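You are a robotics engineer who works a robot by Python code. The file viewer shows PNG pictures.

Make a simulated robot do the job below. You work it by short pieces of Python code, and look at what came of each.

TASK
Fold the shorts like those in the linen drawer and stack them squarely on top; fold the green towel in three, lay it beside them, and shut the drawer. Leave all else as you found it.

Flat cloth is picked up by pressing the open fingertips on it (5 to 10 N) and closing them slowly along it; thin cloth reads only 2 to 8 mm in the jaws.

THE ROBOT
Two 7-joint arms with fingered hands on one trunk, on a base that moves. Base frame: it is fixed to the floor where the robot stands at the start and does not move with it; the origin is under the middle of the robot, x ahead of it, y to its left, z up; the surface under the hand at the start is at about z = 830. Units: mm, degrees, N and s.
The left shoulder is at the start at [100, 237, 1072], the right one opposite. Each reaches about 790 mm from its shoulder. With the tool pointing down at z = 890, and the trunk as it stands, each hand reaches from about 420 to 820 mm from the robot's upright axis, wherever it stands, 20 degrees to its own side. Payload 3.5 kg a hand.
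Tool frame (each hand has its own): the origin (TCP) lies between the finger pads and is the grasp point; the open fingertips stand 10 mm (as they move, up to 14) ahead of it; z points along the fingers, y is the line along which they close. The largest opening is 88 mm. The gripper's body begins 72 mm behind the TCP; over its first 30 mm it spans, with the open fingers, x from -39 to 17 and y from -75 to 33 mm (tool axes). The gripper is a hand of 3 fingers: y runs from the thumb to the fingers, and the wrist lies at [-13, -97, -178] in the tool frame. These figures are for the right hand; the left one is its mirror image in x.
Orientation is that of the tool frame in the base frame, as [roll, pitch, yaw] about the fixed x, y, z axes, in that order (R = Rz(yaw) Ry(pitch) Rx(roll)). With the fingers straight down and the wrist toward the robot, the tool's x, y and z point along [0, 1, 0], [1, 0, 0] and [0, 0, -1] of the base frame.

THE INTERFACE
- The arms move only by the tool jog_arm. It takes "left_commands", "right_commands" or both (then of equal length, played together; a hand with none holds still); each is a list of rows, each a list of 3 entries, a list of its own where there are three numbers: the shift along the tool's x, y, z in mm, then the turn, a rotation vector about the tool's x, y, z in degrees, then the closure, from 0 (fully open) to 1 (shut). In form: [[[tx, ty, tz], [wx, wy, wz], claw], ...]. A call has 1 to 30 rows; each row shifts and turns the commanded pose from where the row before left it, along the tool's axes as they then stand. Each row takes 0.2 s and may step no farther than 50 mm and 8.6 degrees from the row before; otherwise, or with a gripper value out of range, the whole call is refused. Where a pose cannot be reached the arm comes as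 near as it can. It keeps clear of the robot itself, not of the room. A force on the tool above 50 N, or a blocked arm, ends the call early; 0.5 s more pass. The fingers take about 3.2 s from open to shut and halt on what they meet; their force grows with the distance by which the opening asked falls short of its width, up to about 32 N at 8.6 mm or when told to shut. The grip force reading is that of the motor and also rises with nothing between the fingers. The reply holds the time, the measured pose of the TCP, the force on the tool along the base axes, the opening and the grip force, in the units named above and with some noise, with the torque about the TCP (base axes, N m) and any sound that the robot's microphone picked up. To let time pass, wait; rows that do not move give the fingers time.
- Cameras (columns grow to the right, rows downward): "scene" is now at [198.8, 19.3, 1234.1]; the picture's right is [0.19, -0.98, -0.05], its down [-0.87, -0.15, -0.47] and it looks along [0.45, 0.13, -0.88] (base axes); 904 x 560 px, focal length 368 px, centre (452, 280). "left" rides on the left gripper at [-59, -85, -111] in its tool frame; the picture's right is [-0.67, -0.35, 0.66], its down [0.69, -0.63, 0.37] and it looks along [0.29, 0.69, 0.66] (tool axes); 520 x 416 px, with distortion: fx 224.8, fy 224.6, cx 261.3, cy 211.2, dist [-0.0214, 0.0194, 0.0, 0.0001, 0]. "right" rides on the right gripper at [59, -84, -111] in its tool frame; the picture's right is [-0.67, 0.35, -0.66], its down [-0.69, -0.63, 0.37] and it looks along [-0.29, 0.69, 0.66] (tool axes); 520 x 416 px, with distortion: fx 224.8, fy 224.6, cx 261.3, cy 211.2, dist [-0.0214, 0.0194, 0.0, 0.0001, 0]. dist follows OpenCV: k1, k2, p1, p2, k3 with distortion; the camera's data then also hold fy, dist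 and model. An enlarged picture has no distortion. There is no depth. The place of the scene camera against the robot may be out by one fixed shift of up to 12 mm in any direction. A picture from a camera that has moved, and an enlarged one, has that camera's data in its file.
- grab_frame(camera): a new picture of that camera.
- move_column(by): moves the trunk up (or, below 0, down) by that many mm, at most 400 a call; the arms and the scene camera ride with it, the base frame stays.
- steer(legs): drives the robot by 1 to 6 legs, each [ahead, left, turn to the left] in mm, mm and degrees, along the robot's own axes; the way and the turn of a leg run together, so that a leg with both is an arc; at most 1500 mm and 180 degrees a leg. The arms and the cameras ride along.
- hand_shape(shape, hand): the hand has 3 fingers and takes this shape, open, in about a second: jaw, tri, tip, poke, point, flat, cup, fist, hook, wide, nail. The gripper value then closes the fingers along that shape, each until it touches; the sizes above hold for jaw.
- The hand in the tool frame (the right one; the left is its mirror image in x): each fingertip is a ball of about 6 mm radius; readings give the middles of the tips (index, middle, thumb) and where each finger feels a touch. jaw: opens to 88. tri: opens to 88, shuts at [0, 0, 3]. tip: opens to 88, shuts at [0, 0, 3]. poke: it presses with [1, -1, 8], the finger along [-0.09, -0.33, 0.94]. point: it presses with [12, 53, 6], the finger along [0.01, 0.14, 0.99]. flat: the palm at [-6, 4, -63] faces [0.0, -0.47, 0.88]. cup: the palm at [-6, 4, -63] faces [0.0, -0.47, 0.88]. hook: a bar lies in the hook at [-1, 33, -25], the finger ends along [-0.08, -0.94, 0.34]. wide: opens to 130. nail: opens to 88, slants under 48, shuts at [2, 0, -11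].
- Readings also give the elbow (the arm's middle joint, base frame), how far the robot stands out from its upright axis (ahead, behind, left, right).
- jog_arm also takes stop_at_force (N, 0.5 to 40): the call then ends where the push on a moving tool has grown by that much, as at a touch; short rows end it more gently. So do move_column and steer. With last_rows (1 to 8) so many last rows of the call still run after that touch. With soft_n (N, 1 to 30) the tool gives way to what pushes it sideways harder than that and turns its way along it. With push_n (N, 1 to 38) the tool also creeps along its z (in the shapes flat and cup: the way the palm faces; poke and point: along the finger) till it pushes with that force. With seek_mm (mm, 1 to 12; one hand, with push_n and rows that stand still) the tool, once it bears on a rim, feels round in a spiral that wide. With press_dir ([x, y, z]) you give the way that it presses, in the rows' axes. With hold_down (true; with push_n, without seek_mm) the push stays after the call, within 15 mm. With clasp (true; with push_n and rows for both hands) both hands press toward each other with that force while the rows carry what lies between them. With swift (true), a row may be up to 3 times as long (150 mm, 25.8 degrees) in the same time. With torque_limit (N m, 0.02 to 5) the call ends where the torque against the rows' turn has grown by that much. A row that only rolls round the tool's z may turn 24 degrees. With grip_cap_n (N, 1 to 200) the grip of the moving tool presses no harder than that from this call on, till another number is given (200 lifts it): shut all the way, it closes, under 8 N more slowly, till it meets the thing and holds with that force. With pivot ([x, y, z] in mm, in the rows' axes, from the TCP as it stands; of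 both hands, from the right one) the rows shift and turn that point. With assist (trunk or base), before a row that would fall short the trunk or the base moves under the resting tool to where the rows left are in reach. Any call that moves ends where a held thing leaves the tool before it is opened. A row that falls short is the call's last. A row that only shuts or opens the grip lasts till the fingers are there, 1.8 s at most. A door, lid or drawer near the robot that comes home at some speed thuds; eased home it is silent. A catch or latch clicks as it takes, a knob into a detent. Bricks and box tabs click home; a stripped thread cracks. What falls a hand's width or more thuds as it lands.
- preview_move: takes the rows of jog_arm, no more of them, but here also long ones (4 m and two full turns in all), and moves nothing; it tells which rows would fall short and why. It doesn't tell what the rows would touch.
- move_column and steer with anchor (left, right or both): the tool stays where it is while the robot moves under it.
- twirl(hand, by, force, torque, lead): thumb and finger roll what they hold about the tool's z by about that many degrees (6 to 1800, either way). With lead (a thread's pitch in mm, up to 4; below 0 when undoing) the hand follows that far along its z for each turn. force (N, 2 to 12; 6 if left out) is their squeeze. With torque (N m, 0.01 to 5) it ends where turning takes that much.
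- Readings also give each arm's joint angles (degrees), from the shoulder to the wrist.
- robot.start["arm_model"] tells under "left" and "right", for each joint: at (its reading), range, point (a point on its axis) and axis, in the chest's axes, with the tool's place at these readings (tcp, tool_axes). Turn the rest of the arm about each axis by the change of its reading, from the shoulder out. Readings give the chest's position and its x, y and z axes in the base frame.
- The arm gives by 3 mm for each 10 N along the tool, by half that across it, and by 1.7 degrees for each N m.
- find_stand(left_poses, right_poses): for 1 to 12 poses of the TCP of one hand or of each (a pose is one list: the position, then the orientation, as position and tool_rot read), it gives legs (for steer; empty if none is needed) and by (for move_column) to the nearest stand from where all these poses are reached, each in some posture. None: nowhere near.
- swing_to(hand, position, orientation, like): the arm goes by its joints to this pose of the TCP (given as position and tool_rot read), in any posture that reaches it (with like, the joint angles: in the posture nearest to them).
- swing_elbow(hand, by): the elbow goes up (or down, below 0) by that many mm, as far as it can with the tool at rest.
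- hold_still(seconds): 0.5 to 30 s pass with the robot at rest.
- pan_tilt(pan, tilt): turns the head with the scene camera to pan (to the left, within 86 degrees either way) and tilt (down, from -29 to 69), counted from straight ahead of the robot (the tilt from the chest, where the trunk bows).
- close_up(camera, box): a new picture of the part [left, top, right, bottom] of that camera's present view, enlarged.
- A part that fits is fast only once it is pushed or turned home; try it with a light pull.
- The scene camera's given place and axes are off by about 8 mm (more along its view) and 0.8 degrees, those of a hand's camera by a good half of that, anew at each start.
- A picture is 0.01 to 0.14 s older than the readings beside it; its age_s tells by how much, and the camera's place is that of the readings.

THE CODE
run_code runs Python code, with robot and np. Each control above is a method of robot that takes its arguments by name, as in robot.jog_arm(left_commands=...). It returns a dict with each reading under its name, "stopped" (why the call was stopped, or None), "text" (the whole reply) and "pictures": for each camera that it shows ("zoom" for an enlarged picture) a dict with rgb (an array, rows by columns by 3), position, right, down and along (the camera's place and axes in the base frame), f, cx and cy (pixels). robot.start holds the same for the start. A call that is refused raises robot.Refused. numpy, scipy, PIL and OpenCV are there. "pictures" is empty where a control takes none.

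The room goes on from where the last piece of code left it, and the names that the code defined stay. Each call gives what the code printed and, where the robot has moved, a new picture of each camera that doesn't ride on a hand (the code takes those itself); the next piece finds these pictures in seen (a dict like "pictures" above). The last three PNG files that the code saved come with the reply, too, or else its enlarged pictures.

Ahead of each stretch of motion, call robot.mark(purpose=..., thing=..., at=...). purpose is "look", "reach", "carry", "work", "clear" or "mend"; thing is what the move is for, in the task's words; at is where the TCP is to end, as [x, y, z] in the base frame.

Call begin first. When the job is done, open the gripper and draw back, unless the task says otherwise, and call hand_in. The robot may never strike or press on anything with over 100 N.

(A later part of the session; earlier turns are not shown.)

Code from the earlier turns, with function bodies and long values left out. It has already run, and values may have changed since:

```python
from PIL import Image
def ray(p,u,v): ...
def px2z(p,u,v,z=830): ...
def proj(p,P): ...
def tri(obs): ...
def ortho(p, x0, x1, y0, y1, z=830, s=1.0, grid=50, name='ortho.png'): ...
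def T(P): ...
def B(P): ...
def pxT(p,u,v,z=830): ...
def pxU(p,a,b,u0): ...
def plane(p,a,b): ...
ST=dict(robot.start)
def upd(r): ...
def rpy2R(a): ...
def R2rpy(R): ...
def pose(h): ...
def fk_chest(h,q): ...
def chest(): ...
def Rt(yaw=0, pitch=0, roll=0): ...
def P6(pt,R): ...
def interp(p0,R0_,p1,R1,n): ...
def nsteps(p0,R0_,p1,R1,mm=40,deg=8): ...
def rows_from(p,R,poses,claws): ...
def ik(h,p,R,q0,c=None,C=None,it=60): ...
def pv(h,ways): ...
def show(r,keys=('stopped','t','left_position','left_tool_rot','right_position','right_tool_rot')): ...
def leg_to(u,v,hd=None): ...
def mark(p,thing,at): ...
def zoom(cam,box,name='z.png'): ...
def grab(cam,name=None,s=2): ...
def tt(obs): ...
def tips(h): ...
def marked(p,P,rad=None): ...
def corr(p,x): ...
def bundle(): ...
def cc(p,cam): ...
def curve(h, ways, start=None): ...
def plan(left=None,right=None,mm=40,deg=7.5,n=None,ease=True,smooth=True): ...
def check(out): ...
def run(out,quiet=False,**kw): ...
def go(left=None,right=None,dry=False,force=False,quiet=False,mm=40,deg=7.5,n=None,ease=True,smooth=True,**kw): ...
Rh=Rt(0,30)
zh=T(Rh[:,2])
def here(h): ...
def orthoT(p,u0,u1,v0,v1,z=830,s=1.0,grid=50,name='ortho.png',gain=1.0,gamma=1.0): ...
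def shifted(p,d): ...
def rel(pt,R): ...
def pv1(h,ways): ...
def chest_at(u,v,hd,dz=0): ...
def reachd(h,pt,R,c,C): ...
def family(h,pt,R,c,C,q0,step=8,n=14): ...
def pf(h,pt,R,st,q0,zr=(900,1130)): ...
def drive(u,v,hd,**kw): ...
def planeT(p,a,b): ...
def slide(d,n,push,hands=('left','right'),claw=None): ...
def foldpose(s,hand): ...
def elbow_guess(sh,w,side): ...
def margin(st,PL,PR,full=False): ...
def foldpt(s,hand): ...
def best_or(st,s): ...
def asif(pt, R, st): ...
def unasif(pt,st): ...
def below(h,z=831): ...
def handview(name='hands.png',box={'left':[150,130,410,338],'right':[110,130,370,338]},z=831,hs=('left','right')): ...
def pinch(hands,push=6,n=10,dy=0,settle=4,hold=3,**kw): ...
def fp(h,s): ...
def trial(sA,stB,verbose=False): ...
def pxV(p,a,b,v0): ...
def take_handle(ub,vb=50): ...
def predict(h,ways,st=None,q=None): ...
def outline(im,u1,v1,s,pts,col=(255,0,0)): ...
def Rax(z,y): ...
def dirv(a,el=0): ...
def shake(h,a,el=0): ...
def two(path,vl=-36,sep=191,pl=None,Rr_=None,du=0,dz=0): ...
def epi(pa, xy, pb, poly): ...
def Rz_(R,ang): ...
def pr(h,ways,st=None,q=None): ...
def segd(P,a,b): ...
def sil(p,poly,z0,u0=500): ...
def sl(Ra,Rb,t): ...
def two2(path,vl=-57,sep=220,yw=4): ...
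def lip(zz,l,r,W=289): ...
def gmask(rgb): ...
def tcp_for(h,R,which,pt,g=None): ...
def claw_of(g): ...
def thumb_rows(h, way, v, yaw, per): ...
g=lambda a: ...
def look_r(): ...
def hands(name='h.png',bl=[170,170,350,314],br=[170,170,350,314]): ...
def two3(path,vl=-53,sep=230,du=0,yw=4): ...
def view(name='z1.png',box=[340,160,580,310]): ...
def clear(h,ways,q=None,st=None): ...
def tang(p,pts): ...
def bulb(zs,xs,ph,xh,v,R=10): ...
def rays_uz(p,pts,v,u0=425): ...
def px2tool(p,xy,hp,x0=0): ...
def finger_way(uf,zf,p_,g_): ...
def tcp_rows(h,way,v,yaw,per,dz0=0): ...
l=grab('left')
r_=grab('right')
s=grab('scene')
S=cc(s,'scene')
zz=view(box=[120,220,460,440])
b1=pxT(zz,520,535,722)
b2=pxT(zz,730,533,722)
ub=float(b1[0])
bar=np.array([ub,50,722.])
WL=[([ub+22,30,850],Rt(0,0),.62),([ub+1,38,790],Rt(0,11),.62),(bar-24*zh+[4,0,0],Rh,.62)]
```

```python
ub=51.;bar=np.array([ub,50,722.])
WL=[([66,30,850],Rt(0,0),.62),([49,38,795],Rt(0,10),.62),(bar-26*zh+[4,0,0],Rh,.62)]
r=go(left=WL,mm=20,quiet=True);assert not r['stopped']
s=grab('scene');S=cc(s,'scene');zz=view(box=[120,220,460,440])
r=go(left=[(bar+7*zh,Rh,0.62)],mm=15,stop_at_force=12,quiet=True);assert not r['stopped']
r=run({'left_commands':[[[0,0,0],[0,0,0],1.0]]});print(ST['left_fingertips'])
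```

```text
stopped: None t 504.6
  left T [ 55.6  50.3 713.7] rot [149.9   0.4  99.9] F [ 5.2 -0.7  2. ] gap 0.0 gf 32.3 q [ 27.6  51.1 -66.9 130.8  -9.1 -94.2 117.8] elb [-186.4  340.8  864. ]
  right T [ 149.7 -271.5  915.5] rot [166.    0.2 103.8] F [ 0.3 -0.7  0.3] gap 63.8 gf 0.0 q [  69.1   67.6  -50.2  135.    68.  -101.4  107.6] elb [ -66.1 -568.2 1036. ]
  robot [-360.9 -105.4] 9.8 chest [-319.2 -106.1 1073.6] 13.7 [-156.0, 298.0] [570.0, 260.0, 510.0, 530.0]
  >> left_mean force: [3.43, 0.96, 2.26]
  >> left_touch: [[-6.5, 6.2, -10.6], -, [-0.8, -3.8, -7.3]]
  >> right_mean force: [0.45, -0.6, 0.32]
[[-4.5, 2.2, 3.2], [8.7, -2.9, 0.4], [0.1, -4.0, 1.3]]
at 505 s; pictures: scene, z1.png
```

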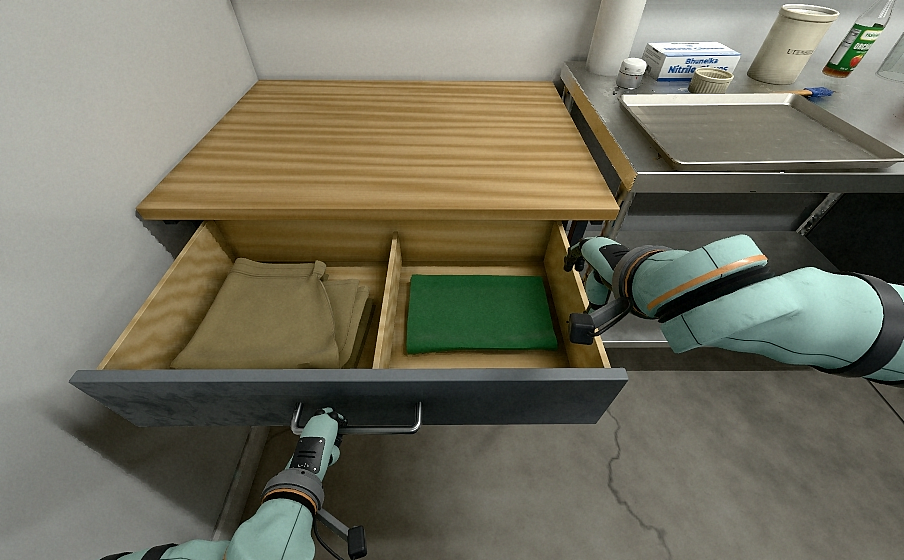

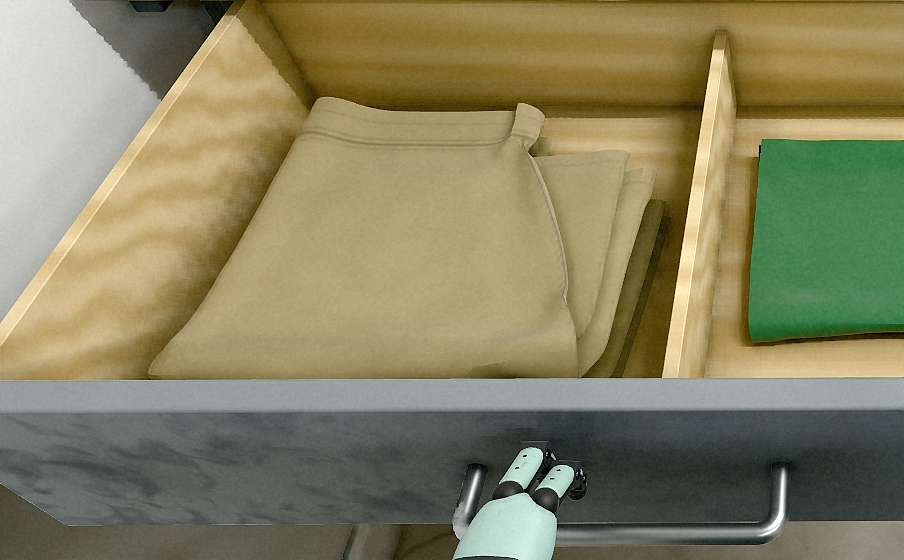

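```python
p=here('left');mark('work','linen drawer',[418,50,714])
r=go(left=[([398,p[1],p[2]],None,1.0)],mm=17);assert not r['stopped']
d=pose('left')[1].T@B([4,0,0])
r=run({'left_commands':[[d.tolist(),[0,0,0],1.0]]*12},stop_at_force=10)
print(r['text'][-600:])
s=grab('scene');S=cc(s,'scene');zz=view(box=[130,170,650,330])
```

```text
stopped: None t 509.9
  left T [393.3  51.3 712.7] rot [149.7   0.3  99.8] F [-20.2   5.3   0.3] gap 0.0 gf 31.9 q [ 68.4  31.3 -67.7  54.8   0.1 -40.1 103.9] elb [ -8.5 204.6 928. ]
  right T [ 148.6 -270.7  916.1] rot [166.    0.3 103.8] F [ 0.8  0.5 -1.4] gap 63.8 gf 0.2 q [  69.1   67.5  -50.2  134.9   67.9 -101.3  107.5] elb [ -66.1 -568.2 1036. ]
  robot [-360.9 -105.4] 9.8 chest [-321.  -105.3 1073.7] 13.6 [-156.0, 298.0] [780.0, 260.0, 380.0, 530.0]
  >> left_touch: [[-6.4, 2.0, -14.1], -, [0.8, -5.8, -3.2]]
stopped: stopped in row 8 (left hand): the force on the tool changed by as much as was asked; the commanded pose now lies on the row's line, as far along as the tool got t 512.1
  left T [418.3  50.4 708.1] rot [149.6   0.3  99.8] F [-2.8  1.1 -1.5] gap 0.0 gf 32.0 q [ 71.2  25.8 -67.8  41.7  -3.2 -32.  103.1] elb [  1.1 172.5 931. ]
  right T [ 149.7 -272.2  915.3] rot [166.    0.2 103.8] F [-0.2 -0.2 -0.5] gap 63.8 gf 0.2 q [  69.1   67.7  -50.2  135.2   68.  -101.5  107.8] elb [ -66.2 -569.2 1036. ]
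  robot [-360.6 -105.5] 9.8 chest [-318.1 -106.4 1073.7] 13.7 [-156.0, 299.0] [800.0, 260.0, 350.0, 530.0]
  >> left_touch: [[-5.8, 1.6, -18.7], -, [0.1, -9.0, -18.3]]
  >> heard: thud
35.2, 68.0, -101.5, 107.8]
right_elbow: [34.0, -572.0, 1036.0]
left joints allow a turn about the tool's z of: [40.0, -40.0]
trunk travel left (down, up): [-156.0, 299.0]
robot x, y, heading: [-336.7, -166.8, 9.8]
stands out: [800.0, 260.0, 350.0, 530.0]
chest position: [-294.7, -160.2, 1073.7]
chest axes: [[0.957, 0.167, -0.2374], [-0.1719, 0.9851, 0.0], [0.2339, 0.0408, 0.9714]]
head pan, tilt: [0.1, 33.1]
heard: thud
stops so far: 1
stopped in row 8 (left hand): the force on the tool changed by as much as was asked; the commanded pose now lies on the row's line, as far along as the tool got
at 512 s; pictures: scene, z1.png
```

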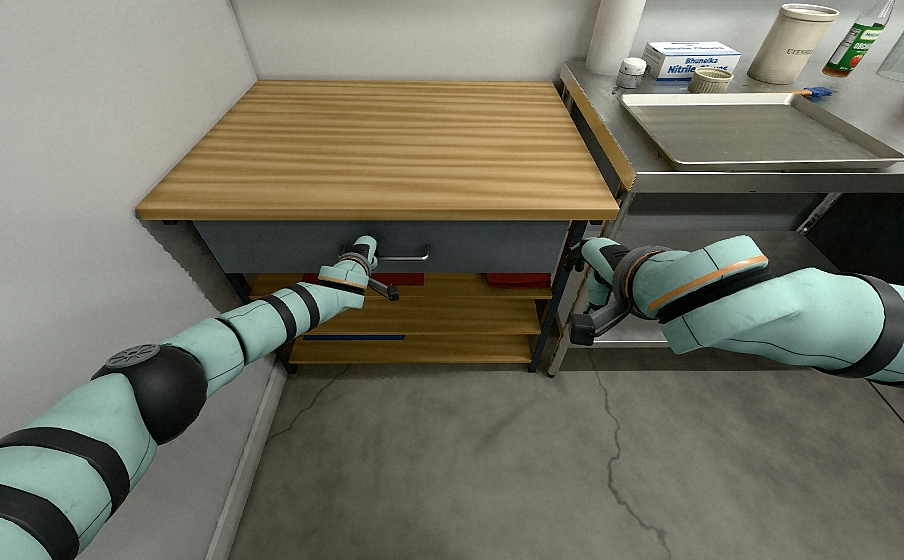

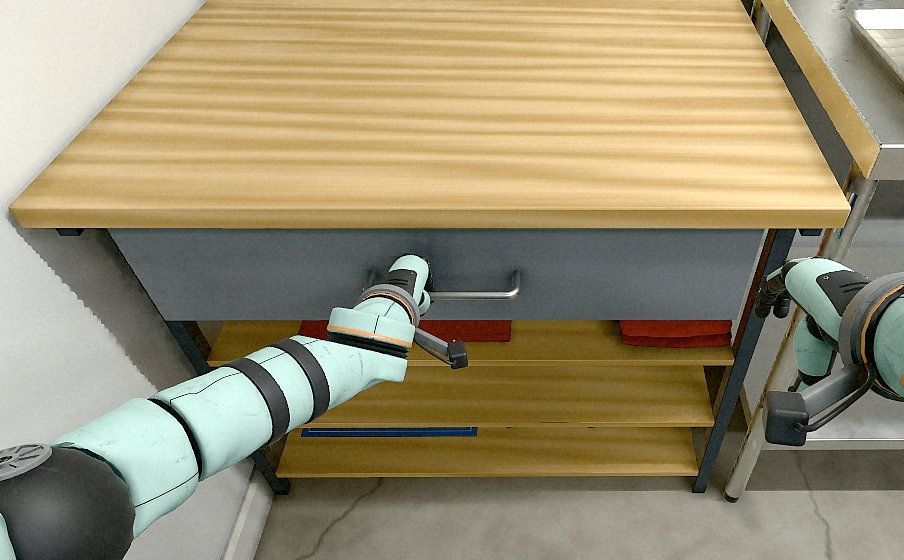

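```python
z3=cc(zoom('scene',[370,215,450,265],'z1.png'),'scene')
print('bar',pxT(zz,470,295.5,722),pxT(zz,500,295.5,722),'table edge',pxT(zz,500,209,831))
print('front bottom',[pxU(zz,600,320,u).round() for u in(438,448,458)])
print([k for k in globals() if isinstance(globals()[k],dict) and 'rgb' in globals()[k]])
p0=robot.start['pictures']['scene'];Image.fromarray(p0['rgb']).save('z2.png')
```

```text
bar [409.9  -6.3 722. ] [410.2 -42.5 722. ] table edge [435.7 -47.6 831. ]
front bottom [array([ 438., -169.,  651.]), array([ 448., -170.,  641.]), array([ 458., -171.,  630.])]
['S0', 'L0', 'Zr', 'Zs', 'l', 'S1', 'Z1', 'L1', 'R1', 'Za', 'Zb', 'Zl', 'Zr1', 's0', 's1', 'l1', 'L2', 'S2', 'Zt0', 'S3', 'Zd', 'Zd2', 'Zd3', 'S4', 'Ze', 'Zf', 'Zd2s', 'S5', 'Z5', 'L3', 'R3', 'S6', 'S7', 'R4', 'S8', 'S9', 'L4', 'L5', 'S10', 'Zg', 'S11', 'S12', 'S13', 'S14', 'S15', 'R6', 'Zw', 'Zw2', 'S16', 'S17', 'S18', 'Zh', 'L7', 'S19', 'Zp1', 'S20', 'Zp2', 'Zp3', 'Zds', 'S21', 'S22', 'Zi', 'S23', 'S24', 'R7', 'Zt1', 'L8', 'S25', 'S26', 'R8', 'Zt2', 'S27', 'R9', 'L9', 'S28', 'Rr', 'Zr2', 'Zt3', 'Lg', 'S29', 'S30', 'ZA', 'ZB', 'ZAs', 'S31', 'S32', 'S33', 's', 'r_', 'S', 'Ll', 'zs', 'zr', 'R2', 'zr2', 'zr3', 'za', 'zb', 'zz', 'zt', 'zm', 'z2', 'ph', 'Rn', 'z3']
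at 512 s; pictures: z1.png, z2.png
```

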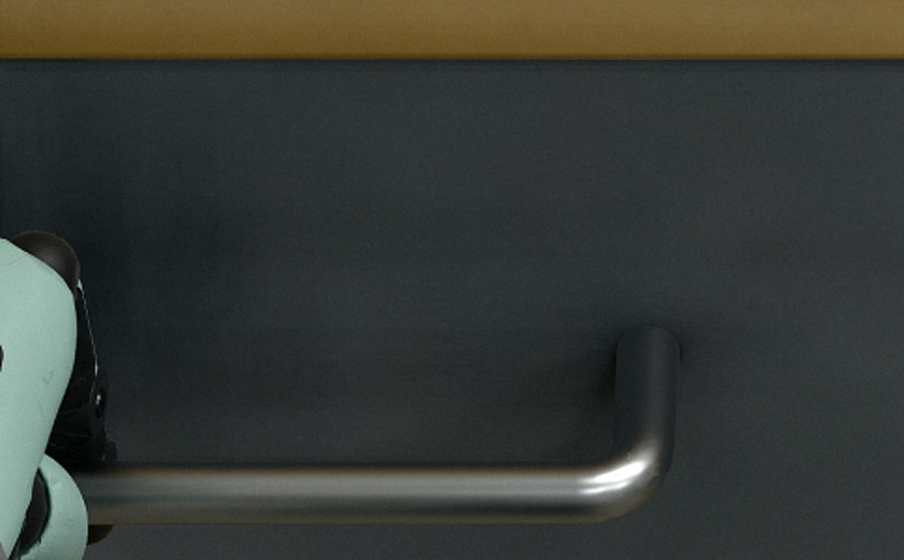

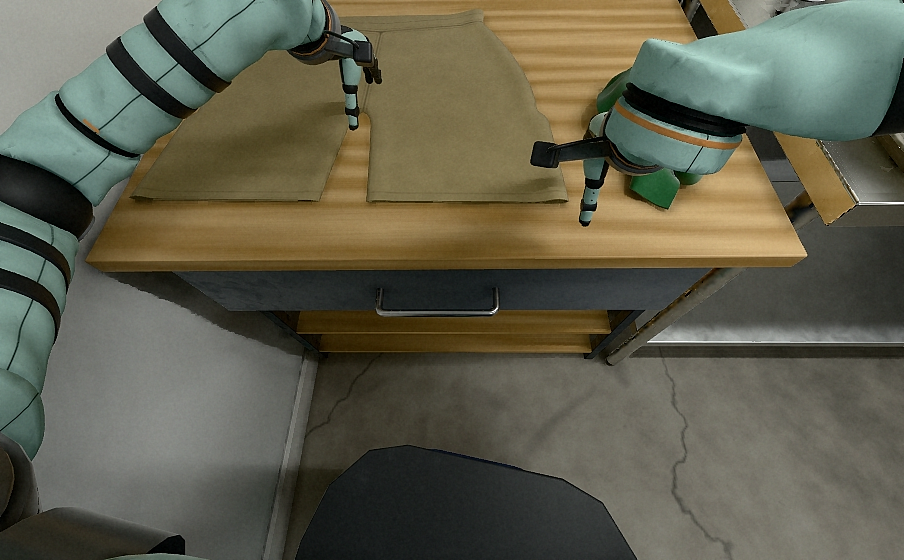

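```python
P0=cc(p0,'scene')
print('start: bar',pxT(P0,450,313,722),'edge',pxT(P0,500,258.5,831),'front bottom',[pxU(P0,560,310,u).round() for u in(448,)])
print('now: bar',pxT(z3,400,492,722))
mark('clear','linen drawer handle',[270,45,860])
run({'left_commands':[[[0,0,0],[0,0,0],0.6]]},quiet=True)
p=here('left');print(p,T(ST['left_wrist_force']))
go(left=[(p-32*zh,Rh,.6),(p-62*zh+[-12,0,0],Rh,.6),([300,50,820],Rt(0,26),.45),([230,55,880],Rt(0,20),.3)],mm=22)
s=grab('scene');S=cc(s,'scene');zz=view(box=[130,170,650,330]);z3=cc(zoom('scene',[370,215,450,265],None),'scene')
Image.fromarray(z3['rgb']).save('z2.png')
```

```text
start: bar [407.3   8.3 722. ] edge [438.4 -60.1 831. ] front bottom [array([ 448., -179.,  640.])]
now: bar [409.9 -16.8 722. ]
[415.  51. 707.] [-10.9   1.6  -4.7]
stopped: None t 518.1
  left T [232.9  56.  885.3] rot [159.9   0.3  99.7] F [ 2.7 -0.1  0.6] gap 60.5 gf 0.0 q [ 69.7  60.6 -56.3 118.9  50.2 -89.6 103.1] elb [ -44.   330.7 1012. ]
  right T [ 149.3 -271.8  915.6] rot [166.    0.2 103.8] F [-0.1  0.5 -0.9] gap 63.8 gf 0.0 q [  69.3   67.7  -50.1  135.2   68.2 -101.5  107.7] elb [ -65.1 -568.4 1035. ]
  robot [-360.9 -105.5] 9.8 chest [-318.9 -106.3 1072.7] 13.8 [-156.0, 299.0] [640.0, 260.0, 500.0, 530.0]
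at 518 s; pictures: scene, z1.png, z2.png
```

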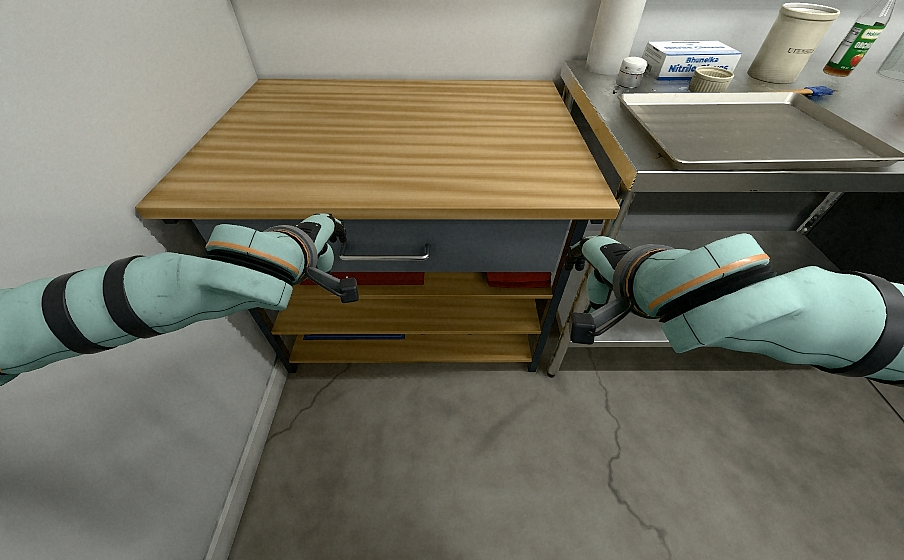

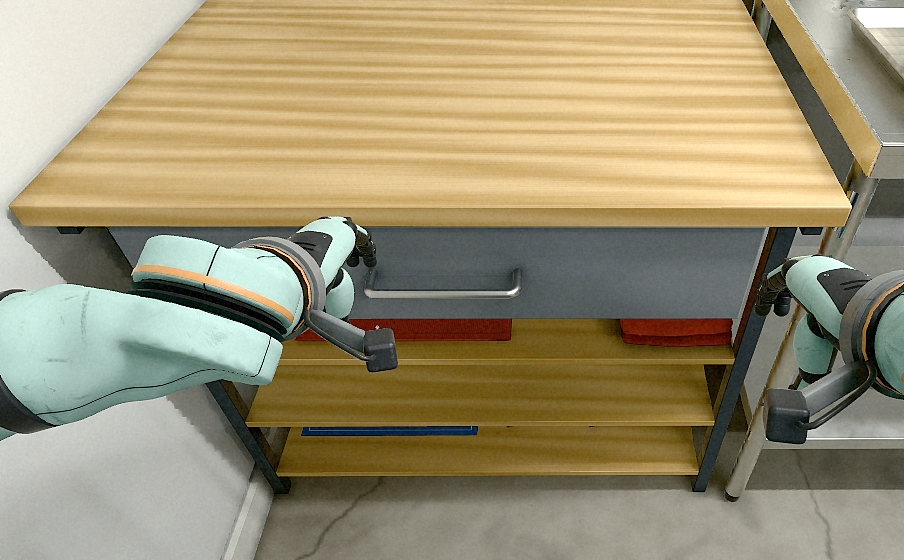

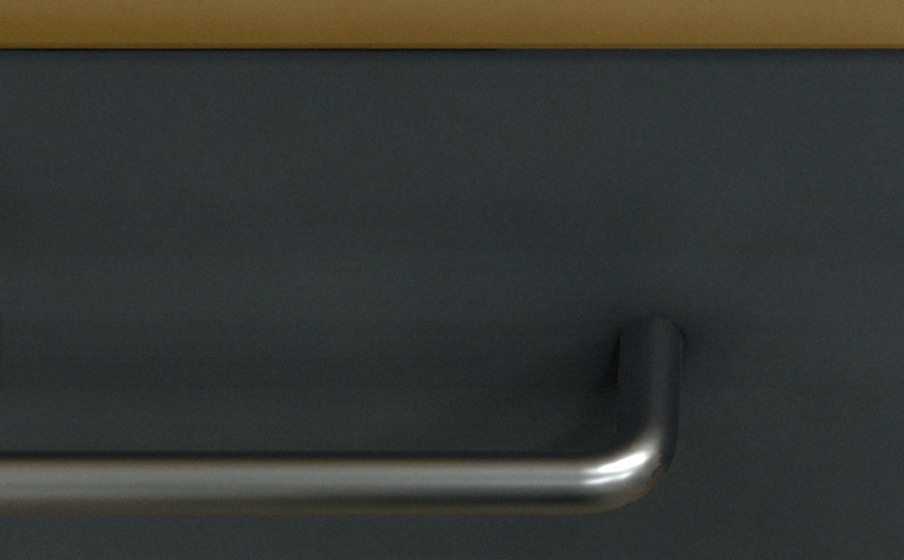

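```python
print('bar',pxT(z3,400,483,722),'front bottom',pxU(zz,600,318.5,448).round())
print(ST['left_finger_gap'],ST['right_finger_gap'],T(ST['left_wrist_force']),T(ST['right_wrist_force']))
```

```text
bar [409.7 -16.3 722. ] front bottom [ 448. -169.  641.]
60.5 63.8 [ 2.7 -0.1  0.6] [-0.1  0.5 -0.9]
at 518 s; pictures: none, as the robot has not moved
```

Request:
hand_in()

```text
Handed in.
```

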